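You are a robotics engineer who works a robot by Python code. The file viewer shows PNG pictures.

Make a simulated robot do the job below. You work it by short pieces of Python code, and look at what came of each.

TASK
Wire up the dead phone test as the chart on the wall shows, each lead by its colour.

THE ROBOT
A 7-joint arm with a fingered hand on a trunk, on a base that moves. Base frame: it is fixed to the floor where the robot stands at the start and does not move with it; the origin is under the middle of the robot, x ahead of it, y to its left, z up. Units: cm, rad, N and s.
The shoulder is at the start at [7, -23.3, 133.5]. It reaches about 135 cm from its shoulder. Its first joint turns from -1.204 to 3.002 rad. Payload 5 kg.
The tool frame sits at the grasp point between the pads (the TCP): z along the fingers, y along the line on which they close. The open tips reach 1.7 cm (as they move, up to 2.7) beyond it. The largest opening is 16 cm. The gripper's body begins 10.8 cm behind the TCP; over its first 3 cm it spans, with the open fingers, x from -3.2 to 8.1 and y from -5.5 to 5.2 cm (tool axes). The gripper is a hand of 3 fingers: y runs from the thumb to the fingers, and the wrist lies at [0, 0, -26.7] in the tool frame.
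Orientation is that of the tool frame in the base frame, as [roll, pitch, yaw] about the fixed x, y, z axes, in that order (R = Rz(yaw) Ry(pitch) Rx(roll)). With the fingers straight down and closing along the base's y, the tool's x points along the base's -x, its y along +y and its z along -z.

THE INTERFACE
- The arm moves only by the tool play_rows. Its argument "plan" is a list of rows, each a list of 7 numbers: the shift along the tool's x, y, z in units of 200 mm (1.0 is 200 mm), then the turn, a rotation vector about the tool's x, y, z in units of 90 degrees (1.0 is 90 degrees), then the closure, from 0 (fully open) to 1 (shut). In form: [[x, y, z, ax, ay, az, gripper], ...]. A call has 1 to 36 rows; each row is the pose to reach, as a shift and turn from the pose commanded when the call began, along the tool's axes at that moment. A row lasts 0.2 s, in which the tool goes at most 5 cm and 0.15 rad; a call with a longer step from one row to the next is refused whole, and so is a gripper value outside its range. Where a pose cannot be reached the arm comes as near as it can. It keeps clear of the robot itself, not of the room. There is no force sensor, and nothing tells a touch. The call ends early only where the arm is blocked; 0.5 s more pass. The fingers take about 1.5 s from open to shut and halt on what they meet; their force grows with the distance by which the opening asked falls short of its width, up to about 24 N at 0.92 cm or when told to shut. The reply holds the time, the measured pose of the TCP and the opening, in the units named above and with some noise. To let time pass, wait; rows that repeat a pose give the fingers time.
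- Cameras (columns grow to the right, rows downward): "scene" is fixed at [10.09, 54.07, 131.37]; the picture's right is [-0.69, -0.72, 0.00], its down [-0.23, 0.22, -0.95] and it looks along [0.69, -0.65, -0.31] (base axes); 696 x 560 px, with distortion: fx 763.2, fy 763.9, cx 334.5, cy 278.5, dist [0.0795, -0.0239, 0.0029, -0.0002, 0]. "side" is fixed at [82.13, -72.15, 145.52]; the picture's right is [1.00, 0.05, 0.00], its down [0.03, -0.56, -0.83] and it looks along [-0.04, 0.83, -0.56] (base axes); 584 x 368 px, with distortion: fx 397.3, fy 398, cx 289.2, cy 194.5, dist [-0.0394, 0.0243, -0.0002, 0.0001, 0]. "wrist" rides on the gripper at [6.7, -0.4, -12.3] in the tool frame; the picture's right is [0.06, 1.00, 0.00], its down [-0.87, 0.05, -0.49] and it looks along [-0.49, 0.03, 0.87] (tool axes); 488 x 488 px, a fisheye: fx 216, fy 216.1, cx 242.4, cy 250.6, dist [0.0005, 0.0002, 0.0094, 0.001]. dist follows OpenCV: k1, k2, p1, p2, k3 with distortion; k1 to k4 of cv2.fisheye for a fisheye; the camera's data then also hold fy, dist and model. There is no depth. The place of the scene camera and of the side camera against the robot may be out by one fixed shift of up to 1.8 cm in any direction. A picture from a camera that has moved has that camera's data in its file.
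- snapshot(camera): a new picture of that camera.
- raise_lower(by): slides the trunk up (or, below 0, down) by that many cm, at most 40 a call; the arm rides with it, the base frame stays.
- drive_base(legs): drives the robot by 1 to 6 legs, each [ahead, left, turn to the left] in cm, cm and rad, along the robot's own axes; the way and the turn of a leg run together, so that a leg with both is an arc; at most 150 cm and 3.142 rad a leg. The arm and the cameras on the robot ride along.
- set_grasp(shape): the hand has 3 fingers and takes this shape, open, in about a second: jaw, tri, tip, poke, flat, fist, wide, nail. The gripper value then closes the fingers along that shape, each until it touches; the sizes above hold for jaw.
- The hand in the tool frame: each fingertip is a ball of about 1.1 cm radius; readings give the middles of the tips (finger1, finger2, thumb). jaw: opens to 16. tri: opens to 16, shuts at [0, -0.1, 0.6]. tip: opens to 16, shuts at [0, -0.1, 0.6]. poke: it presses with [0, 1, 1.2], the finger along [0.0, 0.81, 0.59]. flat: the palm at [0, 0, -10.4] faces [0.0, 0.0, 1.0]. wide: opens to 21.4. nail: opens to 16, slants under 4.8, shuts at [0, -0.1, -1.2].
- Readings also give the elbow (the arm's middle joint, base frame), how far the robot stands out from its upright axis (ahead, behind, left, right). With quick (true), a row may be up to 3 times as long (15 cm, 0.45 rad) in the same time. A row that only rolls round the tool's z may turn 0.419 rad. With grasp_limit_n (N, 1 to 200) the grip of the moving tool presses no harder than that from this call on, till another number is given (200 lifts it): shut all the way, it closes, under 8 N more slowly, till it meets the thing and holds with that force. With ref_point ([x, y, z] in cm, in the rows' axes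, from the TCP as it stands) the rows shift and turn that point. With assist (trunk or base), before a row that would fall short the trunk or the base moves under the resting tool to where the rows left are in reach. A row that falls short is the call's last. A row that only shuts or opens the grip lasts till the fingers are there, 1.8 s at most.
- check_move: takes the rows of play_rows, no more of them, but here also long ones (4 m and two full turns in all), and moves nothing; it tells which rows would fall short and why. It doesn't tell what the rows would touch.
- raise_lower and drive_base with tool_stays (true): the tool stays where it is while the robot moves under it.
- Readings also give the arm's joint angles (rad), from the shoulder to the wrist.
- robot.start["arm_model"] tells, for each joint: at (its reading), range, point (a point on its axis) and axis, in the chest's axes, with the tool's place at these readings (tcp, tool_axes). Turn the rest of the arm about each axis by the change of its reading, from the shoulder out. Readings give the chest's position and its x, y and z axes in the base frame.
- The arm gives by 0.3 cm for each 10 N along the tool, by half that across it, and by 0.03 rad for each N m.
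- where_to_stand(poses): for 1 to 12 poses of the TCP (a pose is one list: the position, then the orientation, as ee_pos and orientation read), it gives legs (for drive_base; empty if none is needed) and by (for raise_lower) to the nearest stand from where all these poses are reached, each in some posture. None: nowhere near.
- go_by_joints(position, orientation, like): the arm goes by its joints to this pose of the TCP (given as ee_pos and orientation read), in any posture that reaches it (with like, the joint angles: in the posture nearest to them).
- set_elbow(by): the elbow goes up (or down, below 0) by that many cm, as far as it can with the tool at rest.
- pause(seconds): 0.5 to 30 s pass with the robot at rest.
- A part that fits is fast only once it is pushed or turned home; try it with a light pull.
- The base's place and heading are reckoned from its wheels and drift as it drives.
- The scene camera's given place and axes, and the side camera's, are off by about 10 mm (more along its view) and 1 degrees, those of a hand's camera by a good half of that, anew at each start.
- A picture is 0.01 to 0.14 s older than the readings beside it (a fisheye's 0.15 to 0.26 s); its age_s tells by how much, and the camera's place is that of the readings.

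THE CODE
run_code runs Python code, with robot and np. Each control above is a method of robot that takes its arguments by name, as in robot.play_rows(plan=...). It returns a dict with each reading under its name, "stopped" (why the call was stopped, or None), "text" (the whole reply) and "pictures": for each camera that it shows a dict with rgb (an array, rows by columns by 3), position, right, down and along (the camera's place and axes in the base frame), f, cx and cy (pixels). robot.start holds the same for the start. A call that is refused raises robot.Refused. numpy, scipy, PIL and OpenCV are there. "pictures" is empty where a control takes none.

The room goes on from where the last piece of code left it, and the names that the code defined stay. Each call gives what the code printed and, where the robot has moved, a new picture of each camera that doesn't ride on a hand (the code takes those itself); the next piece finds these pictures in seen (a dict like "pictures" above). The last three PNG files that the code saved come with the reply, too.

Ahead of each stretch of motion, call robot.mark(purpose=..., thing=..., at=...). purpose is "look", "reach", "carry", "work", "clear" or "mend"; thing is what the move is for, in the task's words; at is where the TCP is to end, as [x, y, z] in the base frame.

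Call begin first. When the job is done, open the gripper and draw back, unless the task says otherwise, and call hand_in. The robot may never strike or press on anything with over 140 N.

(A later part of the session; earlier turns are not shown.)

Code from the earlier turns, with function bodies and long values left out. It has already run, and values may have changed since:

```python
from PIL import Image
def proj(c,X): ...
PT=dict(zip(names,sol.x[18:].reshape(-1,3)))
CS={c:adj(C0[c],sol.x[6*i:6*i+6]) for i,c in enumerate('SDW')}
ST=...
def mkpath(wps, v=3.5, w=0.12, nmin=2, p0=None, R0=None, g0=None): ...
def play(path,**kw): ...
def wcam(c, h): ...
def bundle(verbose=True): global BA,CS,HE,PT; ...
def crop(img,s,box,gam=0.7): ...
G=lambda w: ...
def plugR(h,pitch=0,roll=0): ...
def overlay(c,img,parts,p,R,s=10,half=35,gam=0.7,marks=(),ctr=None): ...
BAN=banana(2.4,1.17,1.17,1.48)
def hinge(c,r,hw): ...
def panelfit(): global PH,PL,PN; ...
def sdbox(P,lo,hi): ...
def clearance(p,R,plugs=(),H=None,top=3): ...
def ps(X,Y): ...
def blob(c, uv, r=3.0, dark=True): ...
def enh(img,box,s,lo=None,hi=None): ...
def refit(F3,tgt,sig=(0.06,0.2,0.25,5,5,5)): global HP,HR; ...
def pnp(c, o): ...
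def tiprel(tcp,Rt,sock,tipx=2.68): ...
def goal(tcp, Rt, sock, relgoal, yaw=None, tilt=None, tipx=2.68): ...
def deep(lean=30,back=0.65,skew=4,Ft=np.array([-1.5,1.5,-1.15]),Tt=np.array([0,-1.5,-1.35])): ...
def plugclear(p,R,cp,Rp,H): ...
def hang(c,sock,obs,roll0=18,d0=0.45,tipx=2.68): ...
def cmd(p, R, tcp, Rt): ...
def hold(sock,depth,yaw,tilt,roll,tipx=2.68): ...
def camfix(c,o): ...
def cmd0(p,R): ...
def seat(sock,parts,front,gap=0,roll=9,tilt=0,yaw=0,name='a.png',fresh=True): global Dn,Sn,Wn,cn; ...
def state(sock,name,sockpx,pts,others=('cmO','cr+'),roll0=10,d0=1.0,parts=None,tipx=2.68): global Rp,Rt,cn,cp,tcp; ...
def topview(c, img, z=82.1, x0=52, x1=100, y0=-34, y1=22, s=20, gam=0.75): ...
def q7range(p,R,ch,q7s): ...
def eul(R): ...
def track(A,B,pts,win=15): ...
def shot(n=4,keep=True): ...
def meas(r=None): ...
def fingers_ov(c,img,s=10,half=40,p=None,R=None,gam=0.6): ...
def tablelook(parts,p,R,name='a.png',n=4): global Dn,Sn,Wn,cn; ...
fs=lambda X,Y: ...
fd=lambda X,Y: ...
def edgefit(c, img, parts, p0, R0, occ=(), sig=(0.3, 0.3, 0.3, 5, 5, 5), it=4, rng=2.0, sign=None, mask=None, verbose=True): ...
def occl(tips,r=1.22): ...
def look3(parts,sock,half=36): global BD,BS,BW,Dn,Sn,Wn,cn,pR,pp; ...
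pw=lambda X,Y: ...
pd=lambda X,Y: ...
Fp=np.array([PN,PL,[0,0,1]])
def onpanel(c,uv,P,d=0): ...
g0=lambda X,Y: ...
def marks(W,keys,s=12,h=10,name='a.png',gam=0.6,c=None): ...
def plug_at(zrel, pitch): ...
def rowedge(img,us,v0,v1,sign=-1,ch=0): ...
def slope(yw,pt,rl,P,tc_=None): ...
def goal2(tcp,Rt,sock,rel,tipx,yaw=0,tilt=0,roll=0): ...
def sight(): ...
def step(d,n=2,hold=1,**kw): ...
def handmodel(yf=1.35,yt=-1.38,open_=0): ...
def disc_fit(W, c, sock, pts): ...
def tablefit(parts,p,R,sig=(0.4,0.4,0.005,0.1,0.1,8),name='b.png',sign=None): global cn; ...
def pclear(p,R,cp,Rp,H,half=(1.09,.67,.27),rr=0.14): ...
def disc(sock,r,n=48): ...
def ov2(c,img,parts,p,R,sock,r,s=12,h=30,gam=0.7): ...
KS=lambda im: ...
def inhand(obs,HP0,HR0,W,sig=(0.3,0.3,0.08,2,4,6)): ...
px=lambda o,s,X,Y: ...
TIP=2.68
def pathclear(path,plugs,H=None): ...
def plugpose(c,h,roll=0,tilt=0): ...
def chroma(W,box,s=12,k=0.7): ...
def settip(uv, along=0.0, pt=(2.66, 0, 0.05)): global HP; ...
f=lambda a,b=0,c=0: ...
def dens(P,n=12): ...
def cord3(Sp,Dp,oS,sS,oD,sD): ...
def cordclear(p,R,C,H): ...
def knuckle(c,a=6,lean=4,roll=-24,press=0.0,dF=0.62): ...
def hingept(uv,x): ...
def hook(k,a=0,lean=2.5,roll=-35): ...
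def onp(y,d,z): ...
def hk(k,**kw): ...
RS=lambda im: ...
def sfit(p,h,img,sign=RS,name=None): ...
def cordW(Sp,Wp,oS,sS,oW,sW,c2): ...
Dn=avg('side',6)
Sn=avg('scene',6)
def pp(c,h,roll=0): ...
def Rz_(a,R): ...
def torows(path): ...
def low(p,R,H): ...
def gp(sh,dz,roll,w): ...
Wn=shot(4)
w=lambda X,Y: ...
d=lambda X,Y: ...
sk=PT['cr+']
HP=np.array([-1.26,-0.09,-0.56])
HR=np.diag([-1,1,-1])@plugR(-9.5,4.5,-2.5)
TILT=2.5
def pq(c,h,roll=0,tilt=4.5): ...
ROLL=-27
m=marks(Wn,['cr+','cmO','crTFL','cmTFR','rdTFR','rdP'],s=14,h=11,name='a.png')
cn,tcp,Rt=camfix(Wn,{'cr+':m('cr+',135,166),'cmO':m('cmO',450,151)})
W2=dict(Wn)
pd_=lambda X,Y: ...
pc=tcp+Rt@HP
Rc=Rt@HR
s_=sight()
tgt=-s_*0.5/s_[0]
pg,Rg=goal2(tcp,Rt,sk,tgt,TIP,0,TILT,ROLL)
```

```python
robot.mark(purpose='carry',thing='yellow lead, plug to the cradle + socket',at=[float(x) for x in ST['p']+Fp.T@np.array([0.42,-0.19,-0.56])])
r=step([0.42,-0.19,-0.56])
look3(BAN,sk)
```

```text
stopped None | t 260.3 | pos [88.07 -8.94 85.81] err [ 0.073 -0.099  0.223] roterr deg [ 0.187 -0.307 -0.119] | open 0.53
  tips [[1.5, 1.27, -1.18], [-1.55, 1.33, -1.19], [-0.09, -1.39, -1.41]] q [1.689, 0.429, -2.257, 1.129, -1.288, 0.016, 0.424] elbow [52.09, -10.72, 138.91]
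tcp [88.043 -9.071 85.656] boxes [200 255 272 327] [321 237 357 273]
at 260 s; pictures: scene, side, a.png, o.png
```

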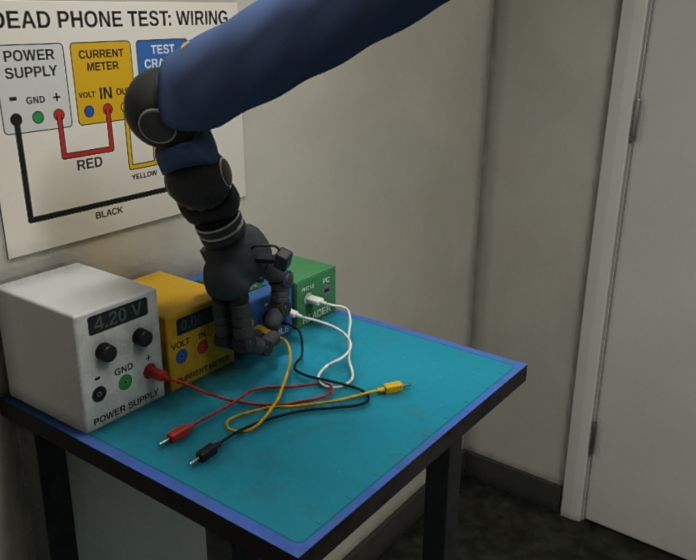

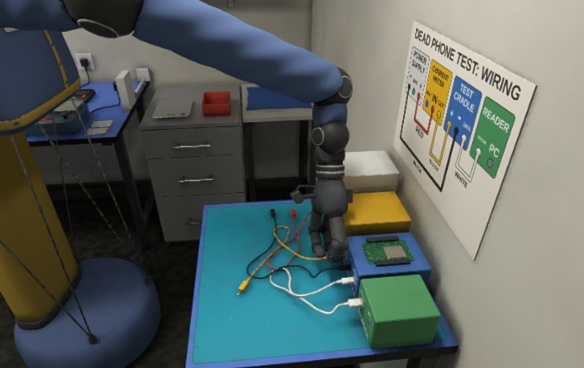

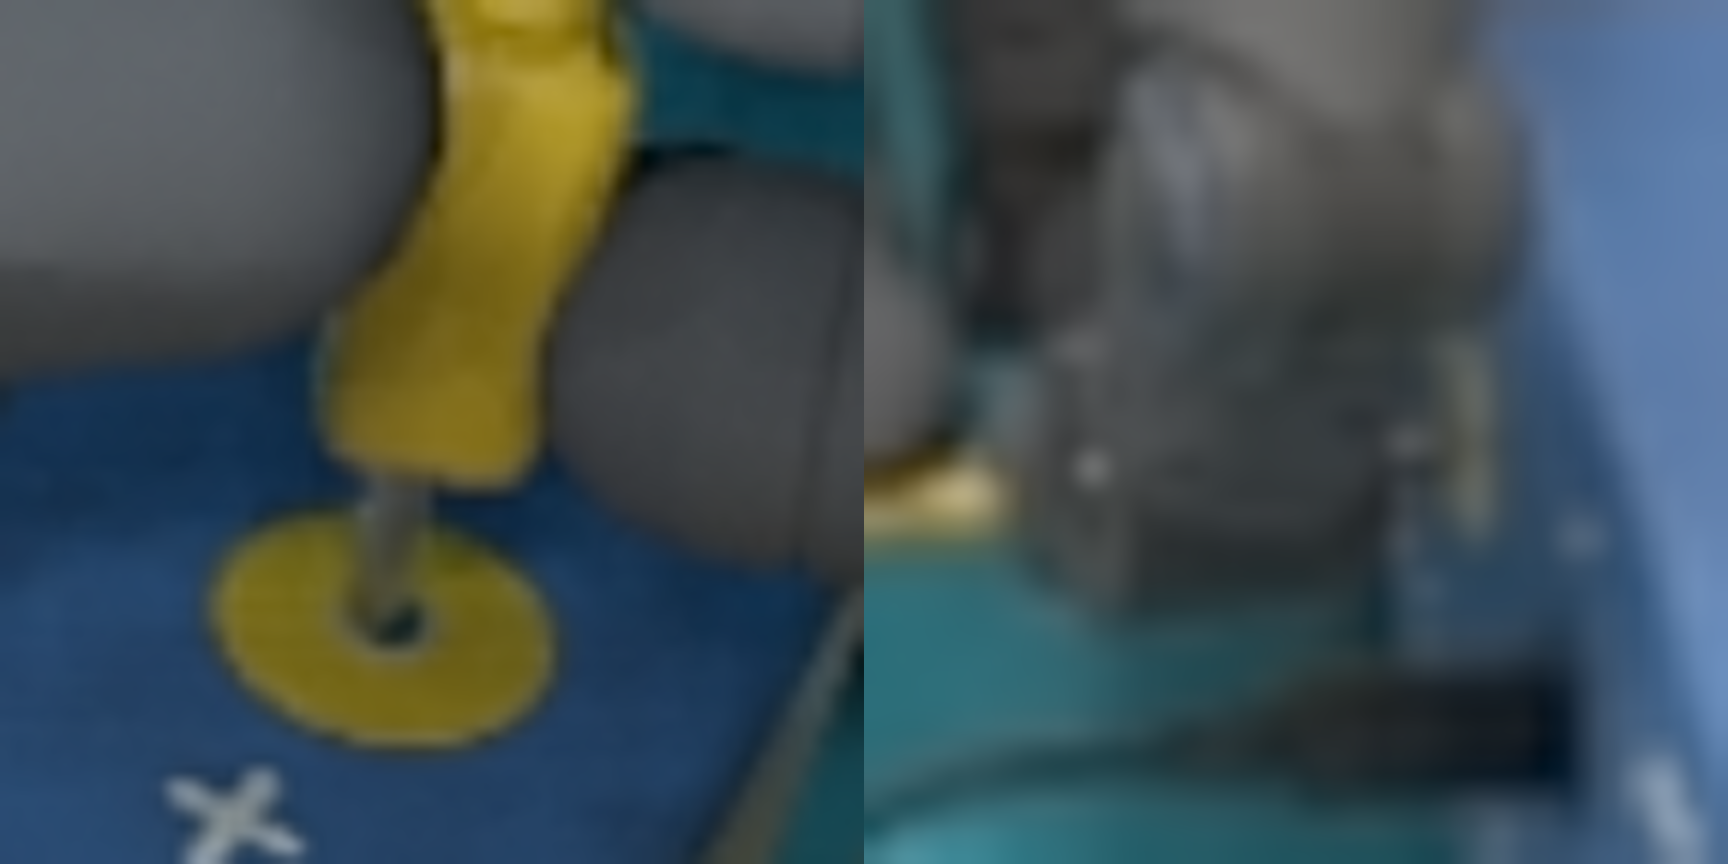

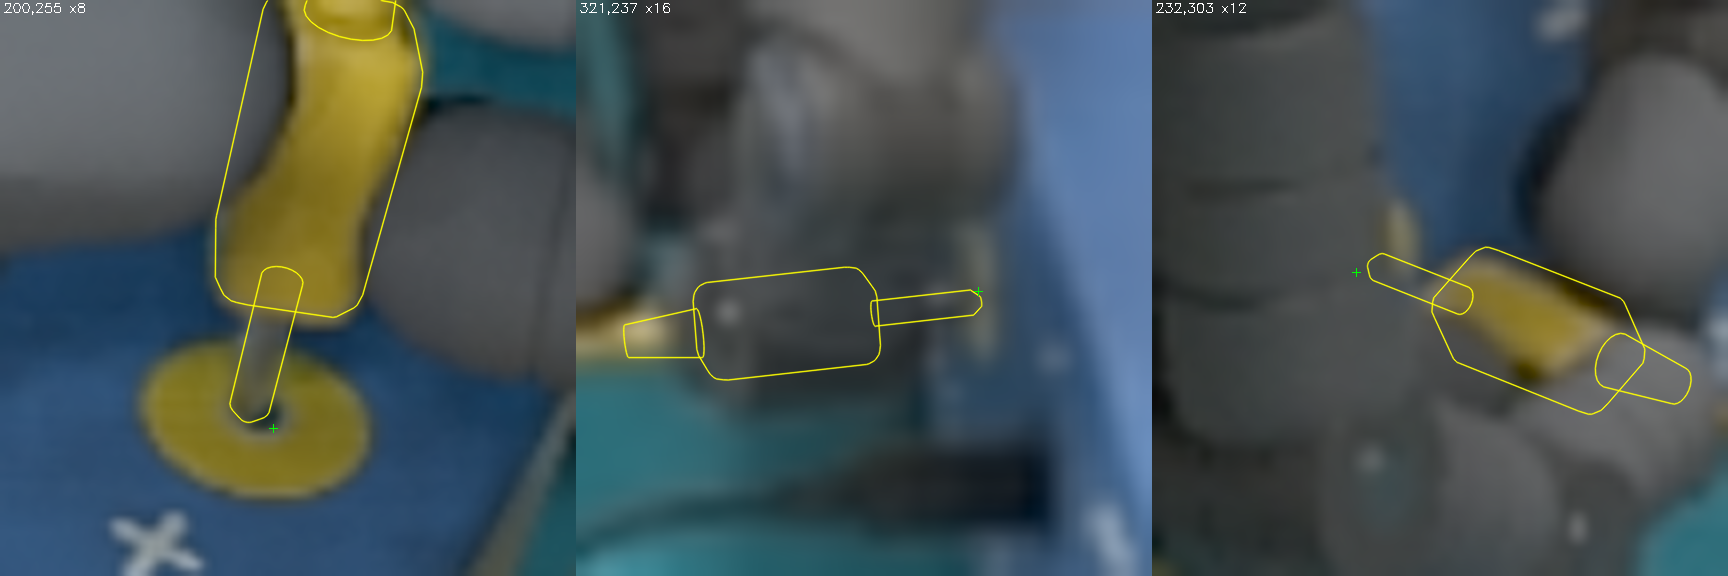

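```python
p0=ST['p'].copy(); R0=ST['R']; g=ST['g']
robot.mark(purpose='work',thing='yellow lead, plug into the cradle + socket',at=[float(x) for x in p0+Fp.T@np.array([1.55,0.1,0])])
r=play([(p0+Fp.T@np.array(d),R0,g) for d in([0.05,0.1,0.01],[0.35,0.1,0.01],[0.7,0.1,0.01],[0.7,0.1,0.01])])
look3(BAN,sk)
```

```text
stopped None | t 261.3 | pos [88.42 -8.8  85.79] err [-0.254 -0.163  0.193] roterr deg [ 0.187 -0.307 -0.119] | open 0.51
  tips [[1.5, 1.27, -1.18], [-1.56, 1.39, -1.27], [-0.09, -1.39, -1.41]] q [1.686, 0.421, -2.255, 1.108, -1.29, 0.021, 0.414] elbow [52.47, -10.21, 138.22]
tcp [88.413 -8.982 85.714] boxes [200 253 272 325] [322 237 358 273]
at 261 s; pictures: scene, side, a.png, o.png
```

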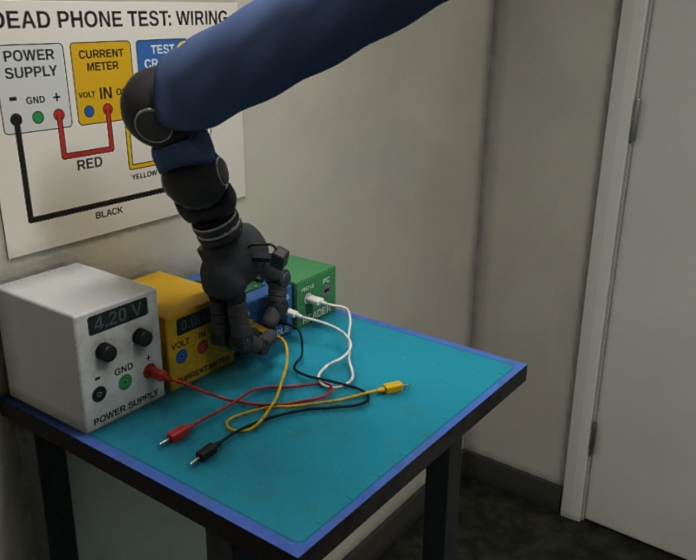

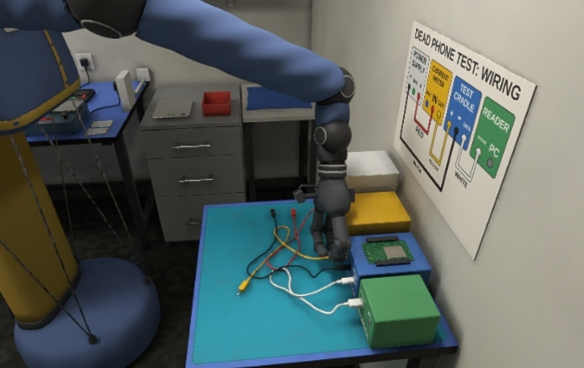

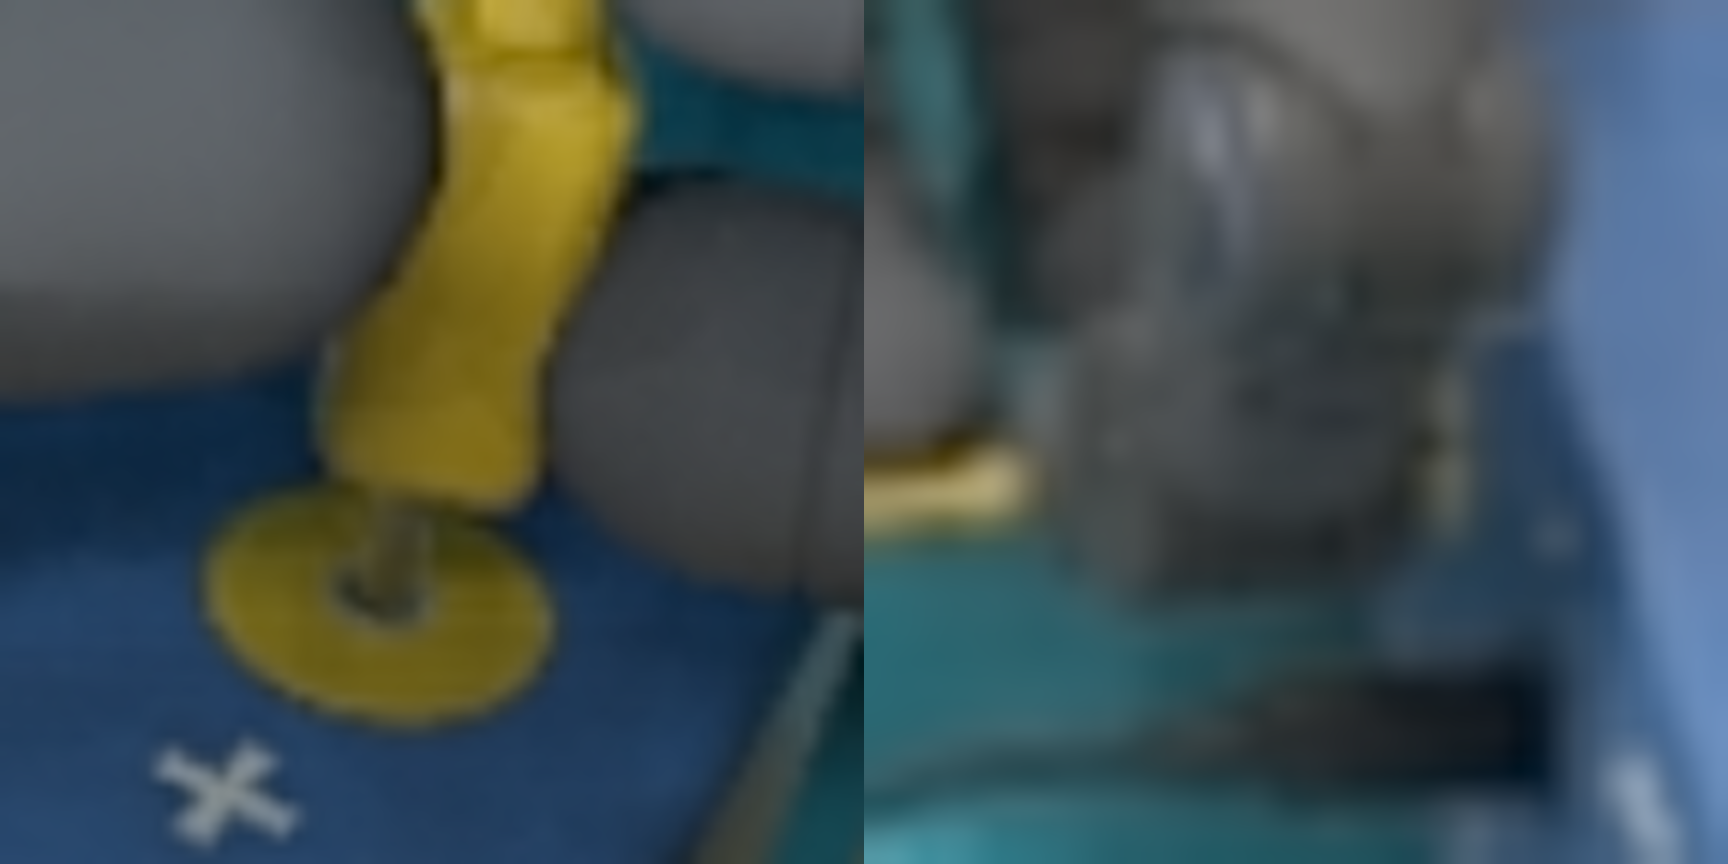

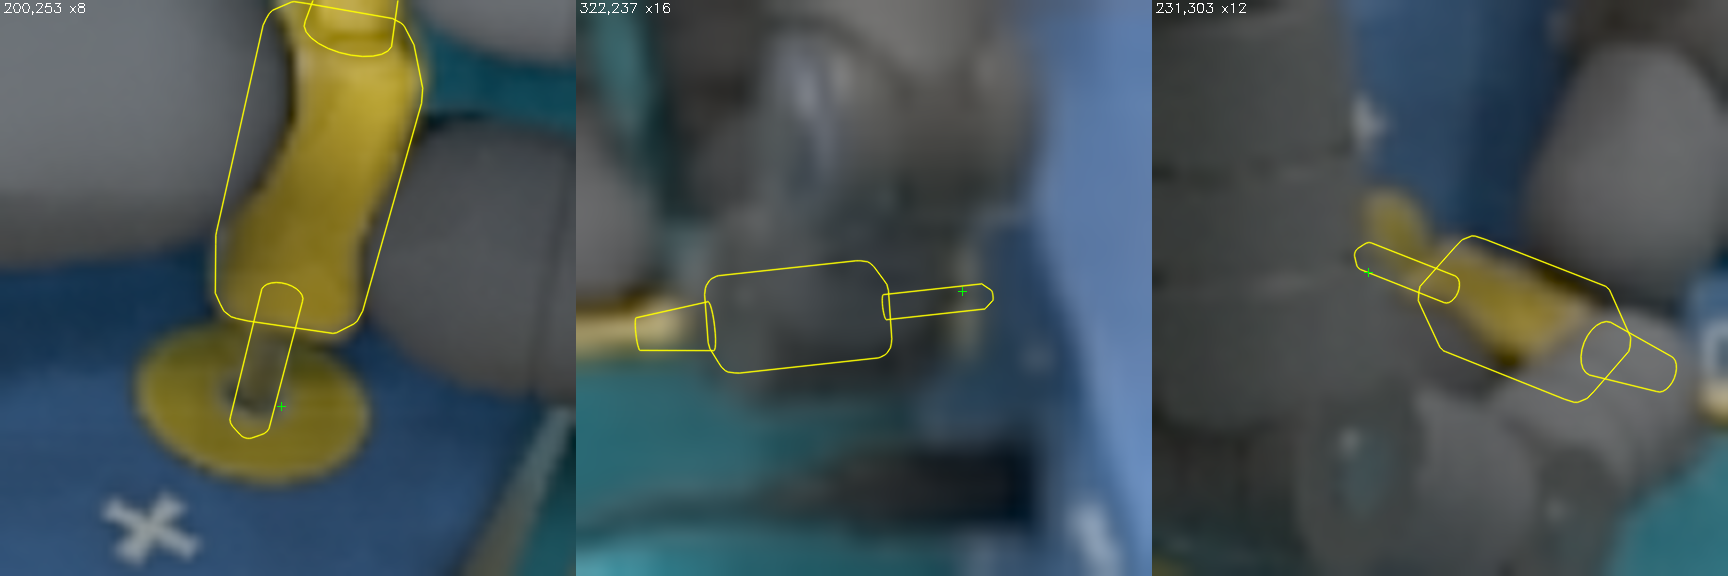

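```python
r=step([0.7,-0.03,0],n=3)
look3(BAN,sk)
```

```text
stopped None | t 262.3 | pos [88.93 -8.81 85.76] err [-0.44  -0.25   0.163] roterr deg [ 0.172 -0.251 -0.004] | open 0.51
  tips [[1.5, 1.27, -1.18], [-1.56, 1.39, -1.27], [-0.09, -1.39, -1.41]] q [1.679, 0.41, -2.255, 1.082, -1.29, 0.03, 0.4] elbow [52.52, -9.45, 138.25]
tcp [88.986 -8.869 85.941] boxes [201 248 273 320] [323 236 359 272]
at 262 s; pictures: scene, side, a.png, o.png
```

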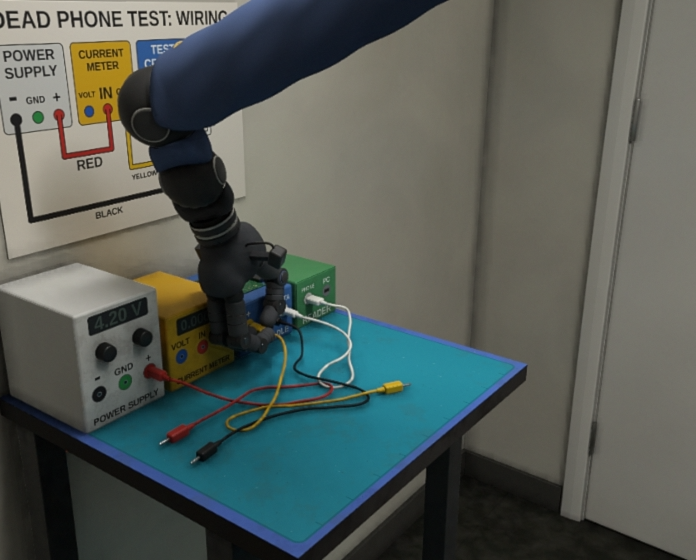

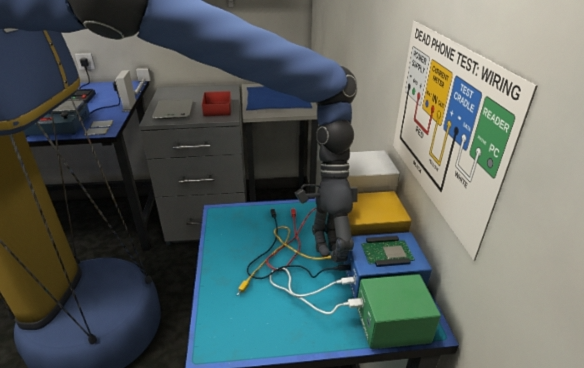

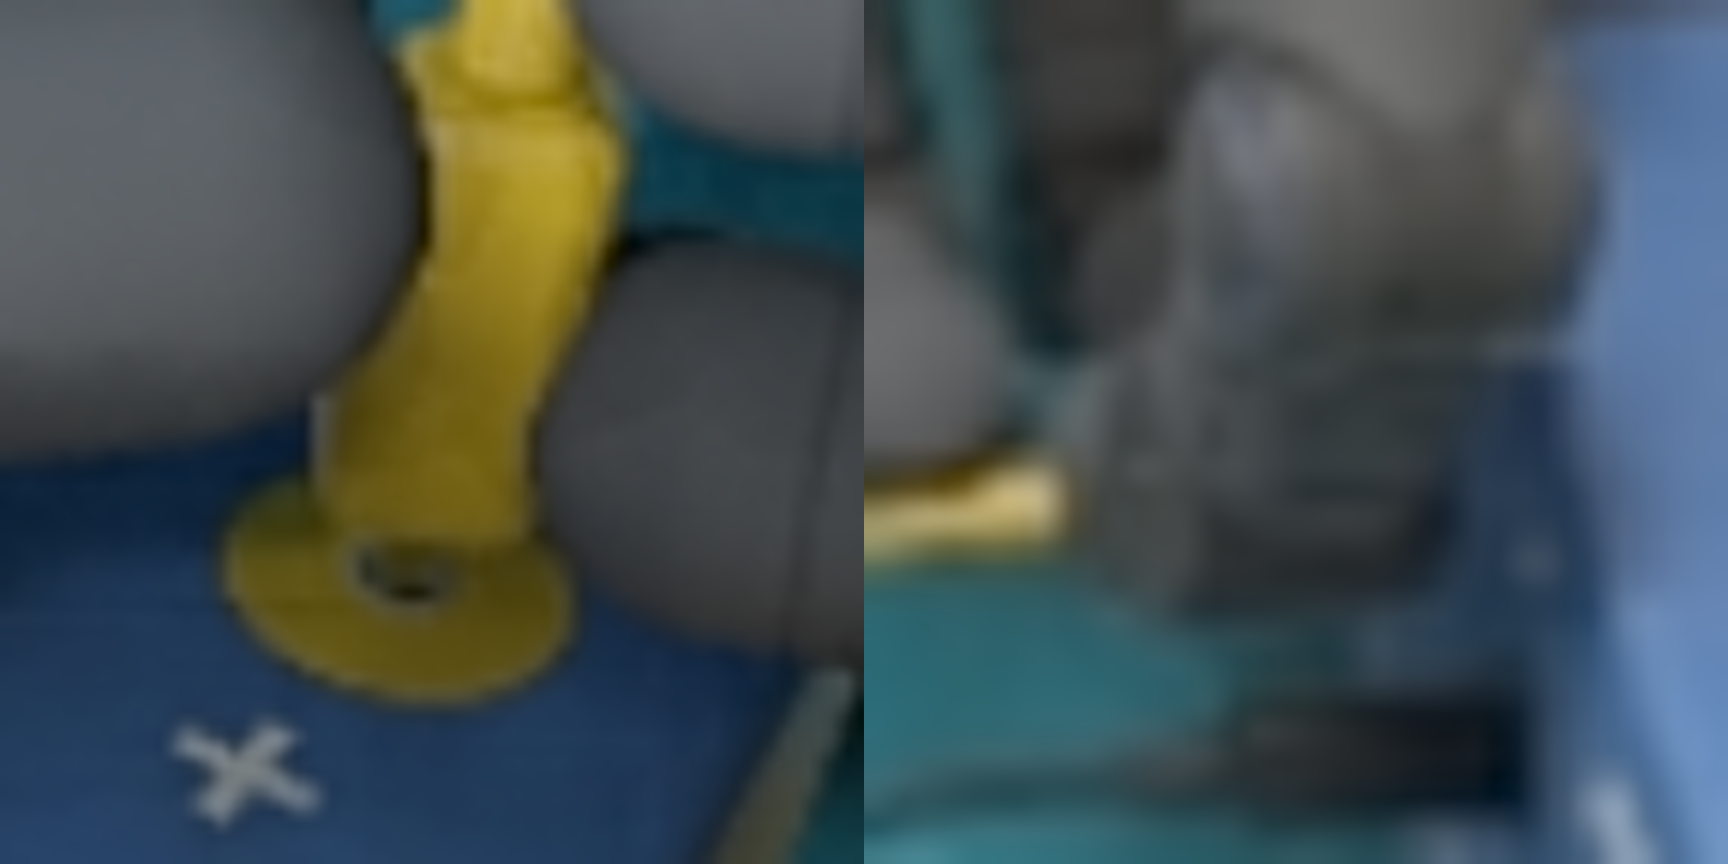

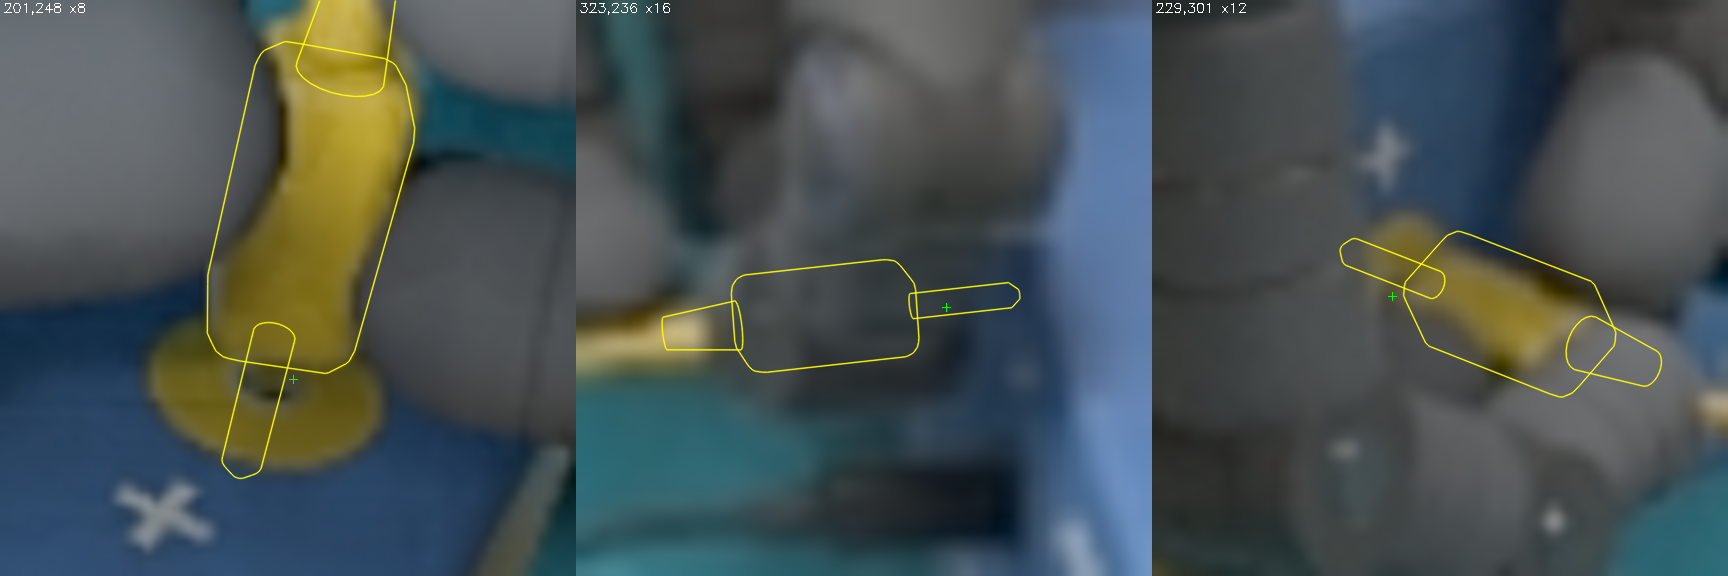

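```python
m=marks(Wn,['cr+','cmO'],s=14,h=16,name='b.png')
c_=wcam(Wn,HE)
Image.fromarray(crop(Wn['f32'],5,(140,200,380,400))).save('c.png')
print(Wn['tips'])
```

```text
[[ 1.5   1.27 -1.18]
 [-1.56  1.39 -1.27]
 [-0.09 -1.39 -1.41]]
at 262 s; pictures: b.png, c.png
```

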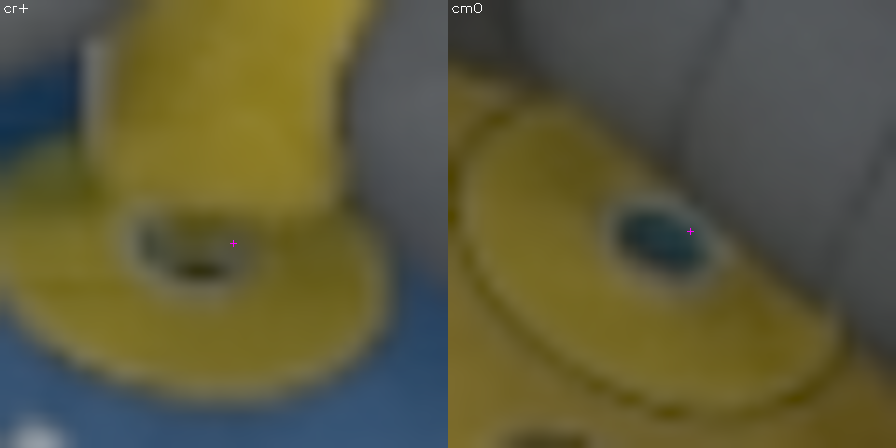

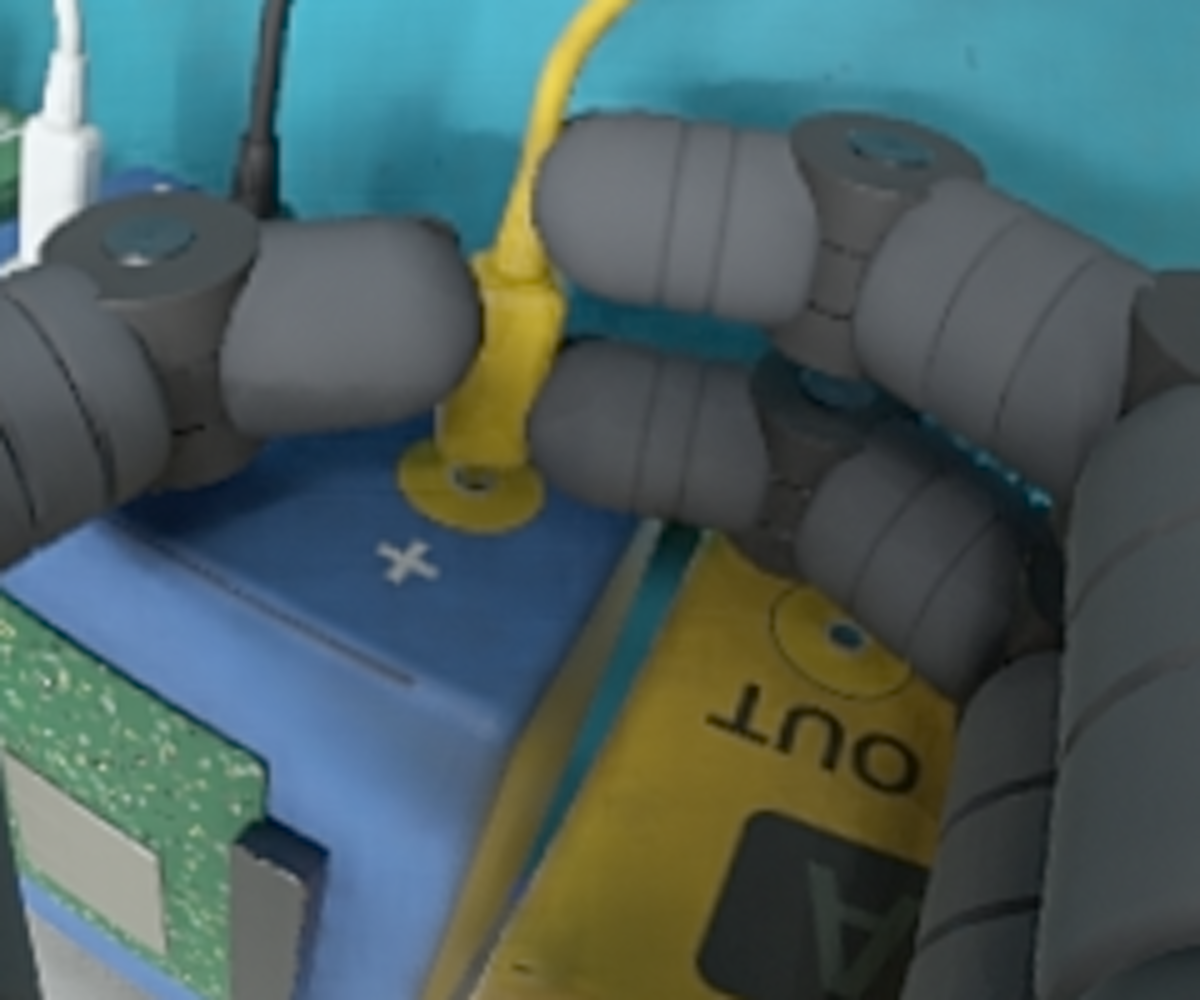

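```python
cn,tcp,Rt=camfix(Wn,{'cr+':m('cr+',190,250),'cmO':m('cmO',663,240)})
tiprel(tcp,Rt,sk)
print(clearance(tcp,Rt,plugs=('cr-','crD'),H=handmodel(open_=0.05),top=5))
Rp=plugR(PH,0,-40)
Image.fromarray(np.hstack([overlay(cn,Wn['f32'],BAN,sk-Rp[:,0]*(1.2+gap),Rp,10,30,ctr=sk-PN*1.6) for gap in(0.3,0.5,0.7)])).save('a.png')
Image.fromarray(np.hstack([overlay(CS['S'],Sn['f32'],BAN,sk-Rp[:,0]*(1.2+gap),Rp,15,20,0.55,ctr=sk-PN*1.6) for gap in(0.3,0.5,0.7)])).save('b.png')
```

```text
shift [-0.023  0.126 -0.146] res [ 1.3 -0.3 -0.8  0.2]
tip rel (in,left,up) [ 0.936 -0.045  0.163] yaw 0.0 tilt 2.7
[(0.36, 'Tdist', 'plug cr-'), (0.44, 'Fprox', 'cm'), (0.47, 'Fdist', 'cr'), (0.64, 'Fmid', 'cm'), (0.69, 'Fdist', 'cm')]
at 262 s; pictures: a.png, b.png
```

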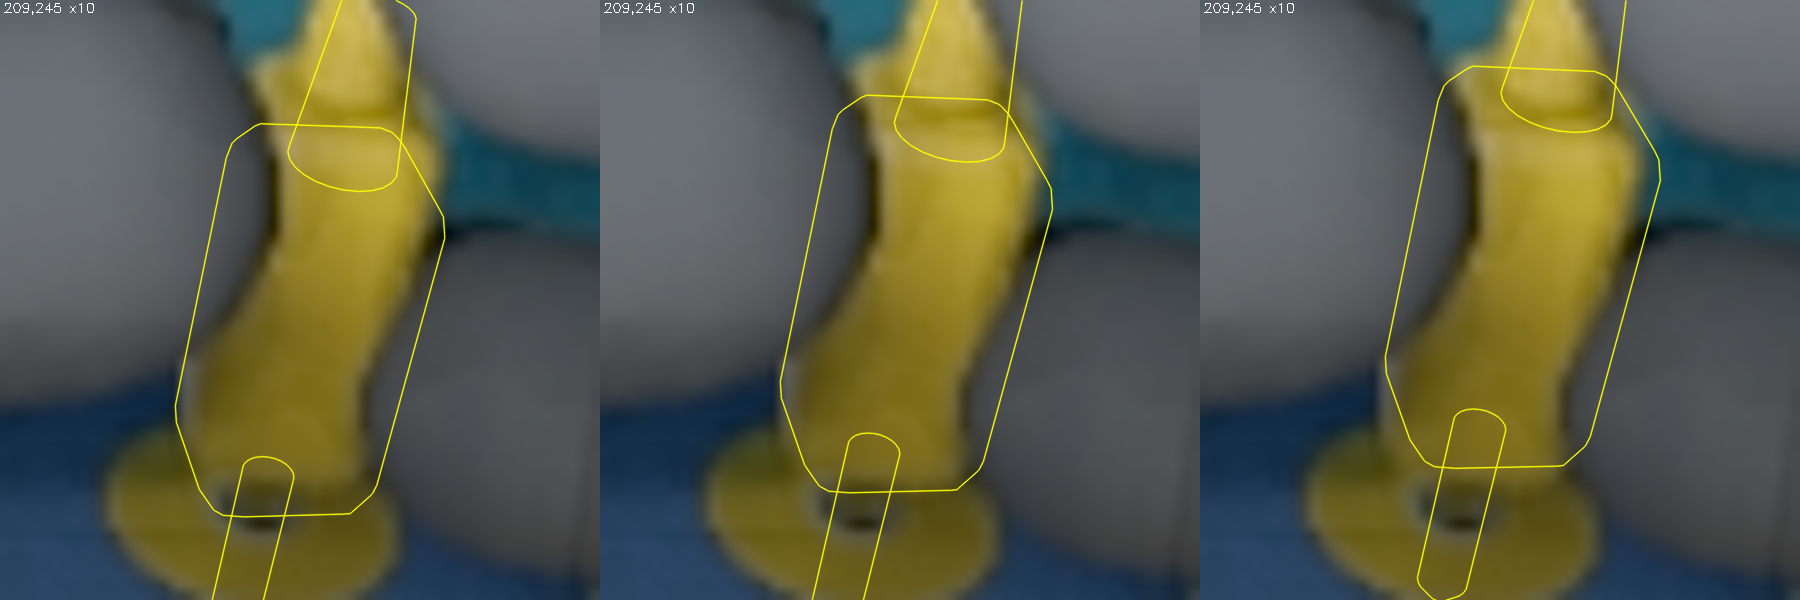

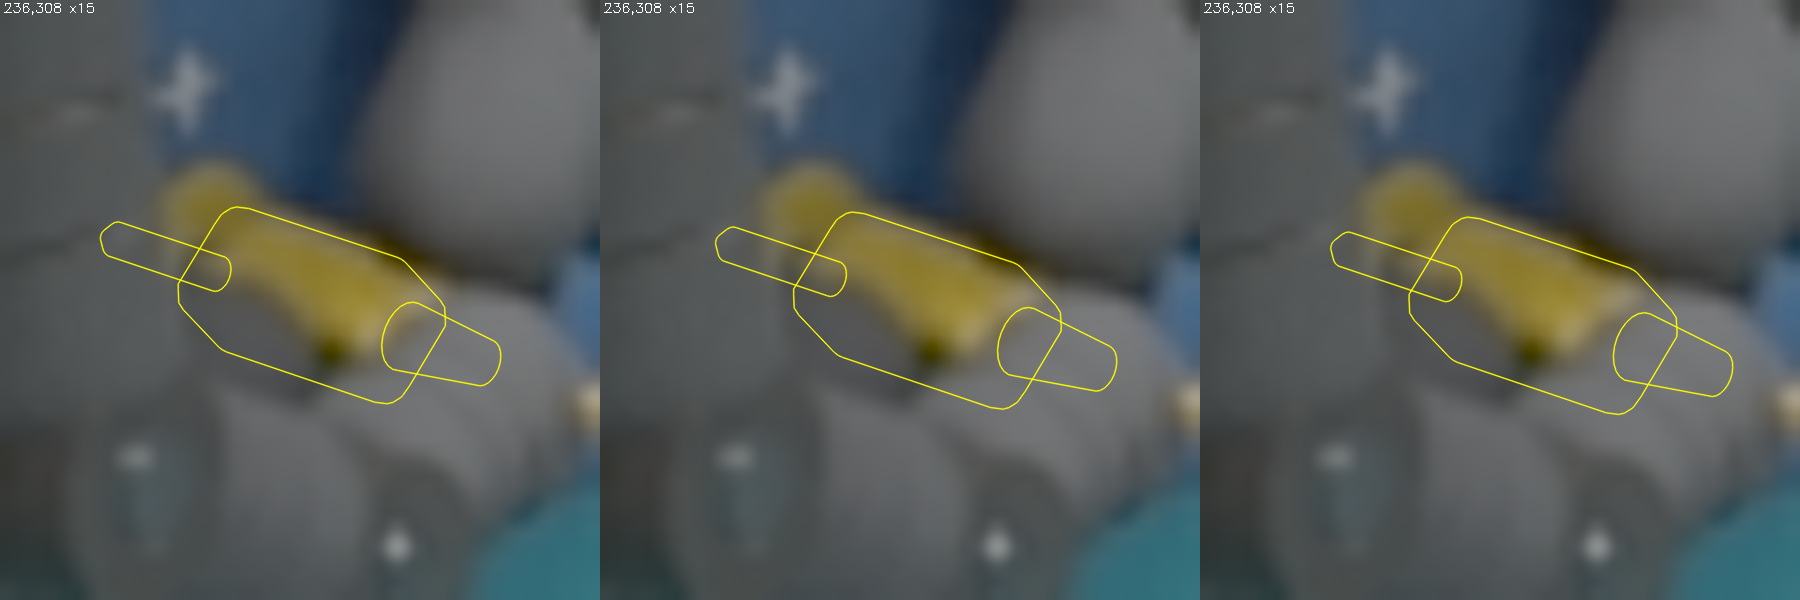

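```python
p0=ST['p'].copy(); R0=ST['R']; g=ST['g']
P_=lambda *d:p0+Fp.T@np.array(d,float)
robot.mark(purpose='work',thing='yellow lead, plug home in the cradle + socket',at=[float(x) for x in P_(0.6,-0.05,0)])
r=play([(P_(-0.3,-0.05,0),R0,g),(P_(-0.3,-0.05,0),R0,G(1.0)),(P_(-0.85,-0.05,0),R0,G(1.0)),(P_(-0.85,-0.05,0),R0,G(1.0)),(P_(-0.85,-0.05,0),R0,1.0)],grasp_limit_n=24)
look3(BAN,sk)
```

```text
stopped None | t 264.5 | pos [88.47 -8.78 85.81] err [-0.067 -0.042  0.213] roterr deg [ 0.132 -0.322 -0.056] | open 0.4
  tips [[1.49, 0.98, -1.01], [-1.49, 1.52, -1.03], [0.01, -1.69, -1.24]] q [1.686, 0.422, -2.251, 1.11, -1.292, 0.019, 0.414] elbow [52.44, -10.34, 138.47]
tcp [88.565 -8.985 85.799] boxes [201 252 273 324] [322 237 358 273]
at 264 s; pictures: scene, side, a.png, o.png
```

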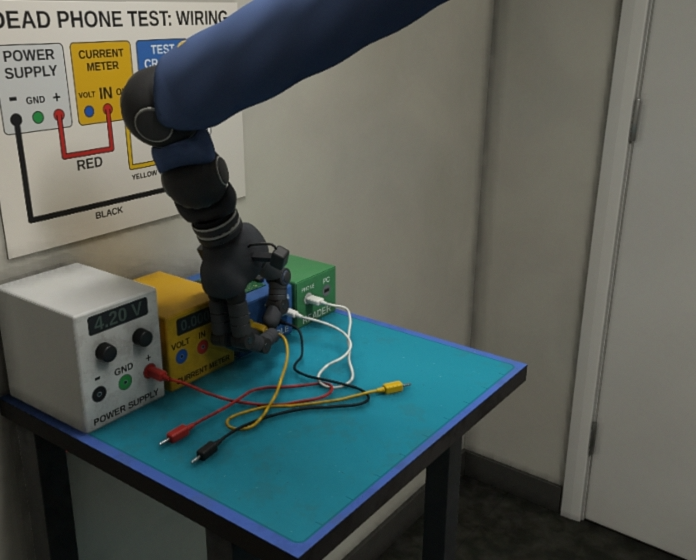

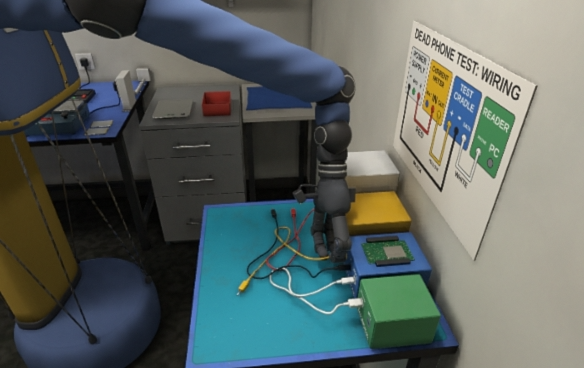

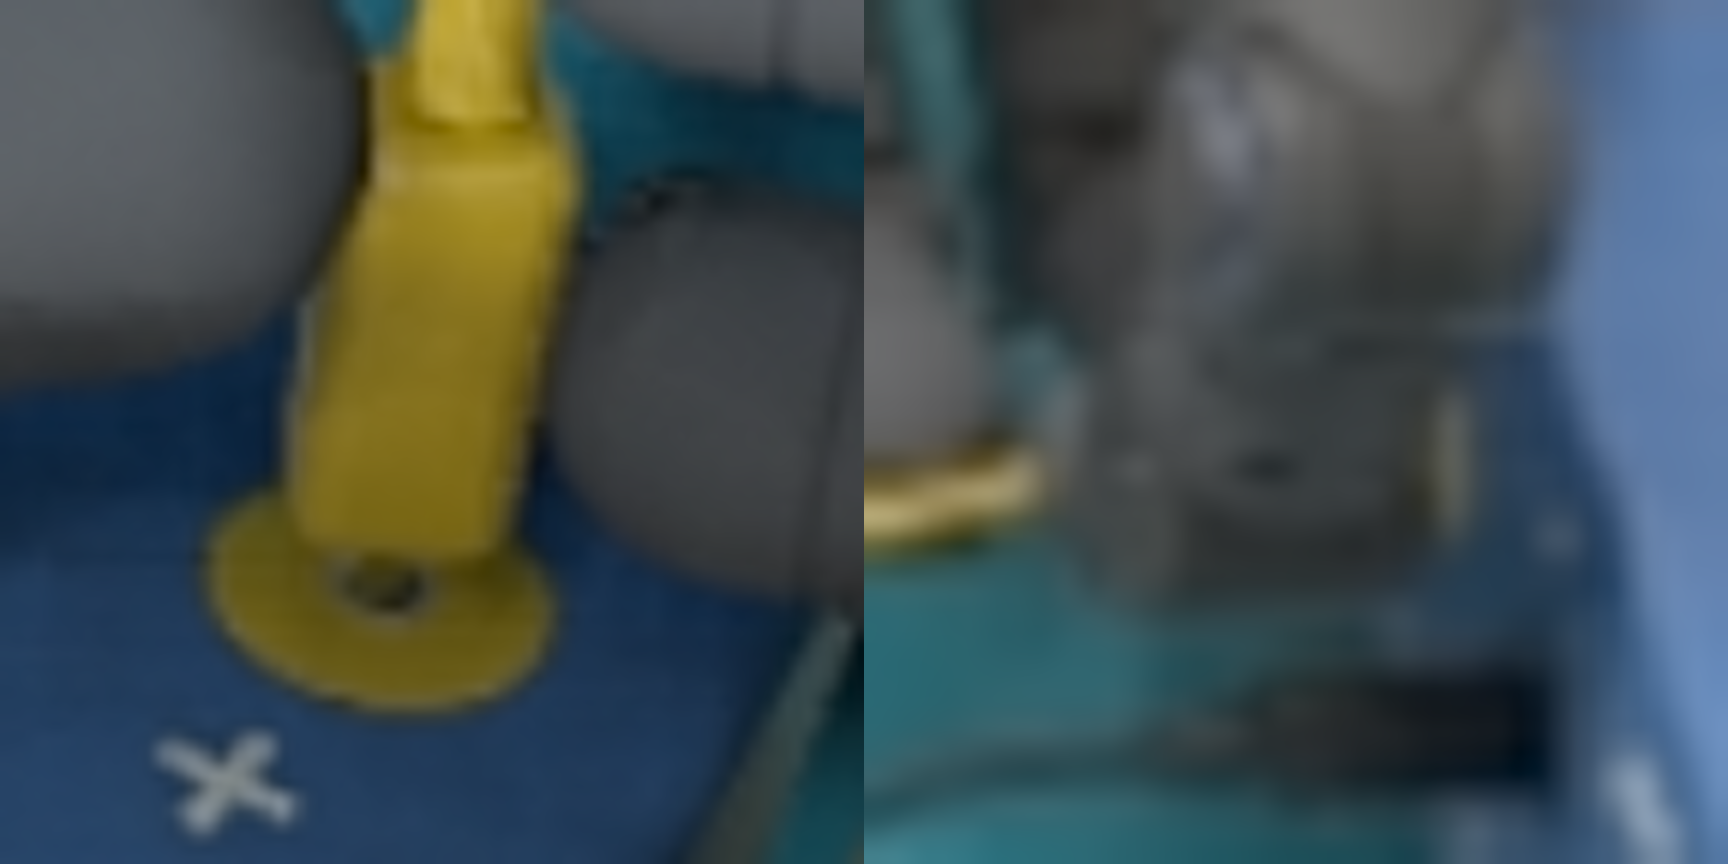

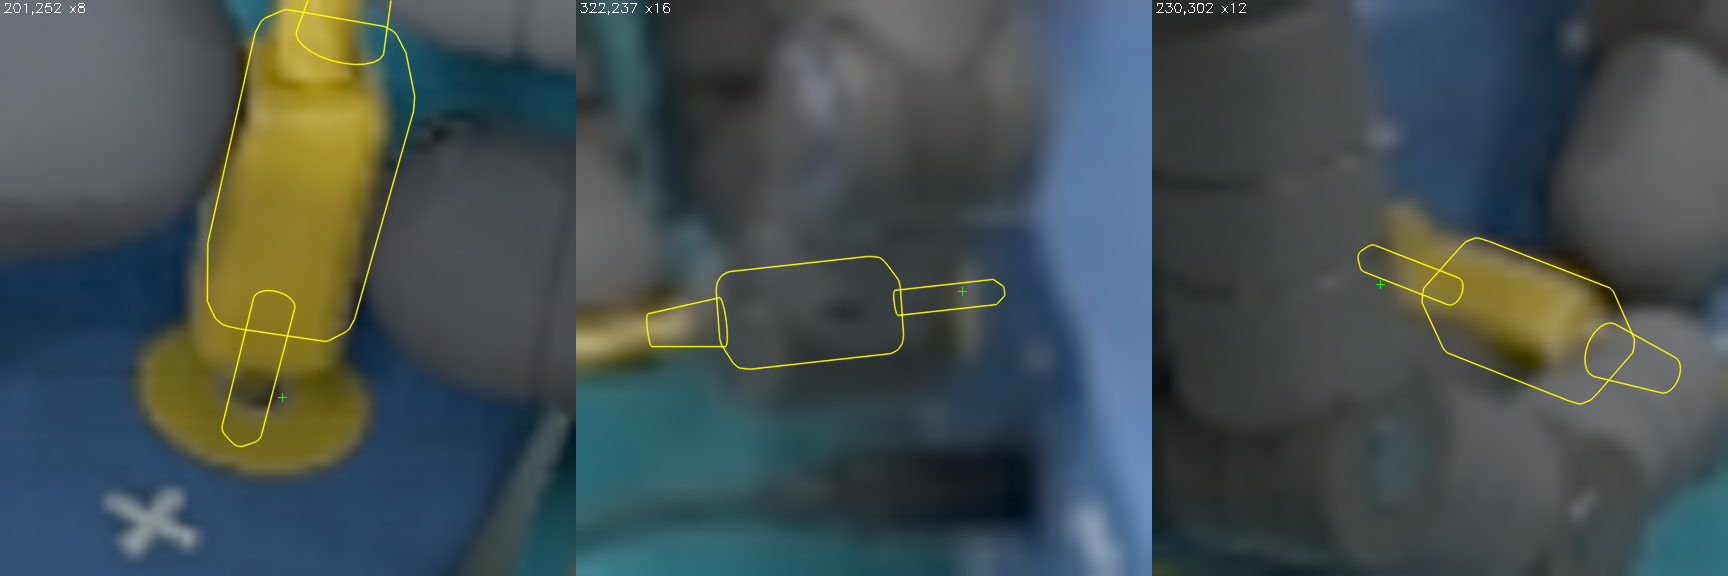

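```python
r=step([0.95,0,0],n=4)
look3(BAN,sk)
```

```text
stopped None | t 265.6 | pos [89.05 -8.78 85.85] err [-0.426 -0.185  0.253] roterr deg [ 0.046 -0.226 -0.108] | open 0.22
  tips [[1.49, 0.9, -1.22], [-1.45, 1.27, -1.31], [0.0, -1.41, -1.42]] q [1.677, 0.408, -2.251, 1.077, -1.292, 0.026, 0.398] elbow [52.61, -9.66, 138.16]
tcp [89.002 -8.853 85.815] boxes [201 249 273 321] [323 237 359 273]
at 266 s; pictures: scene, side, a.png, o.png
```

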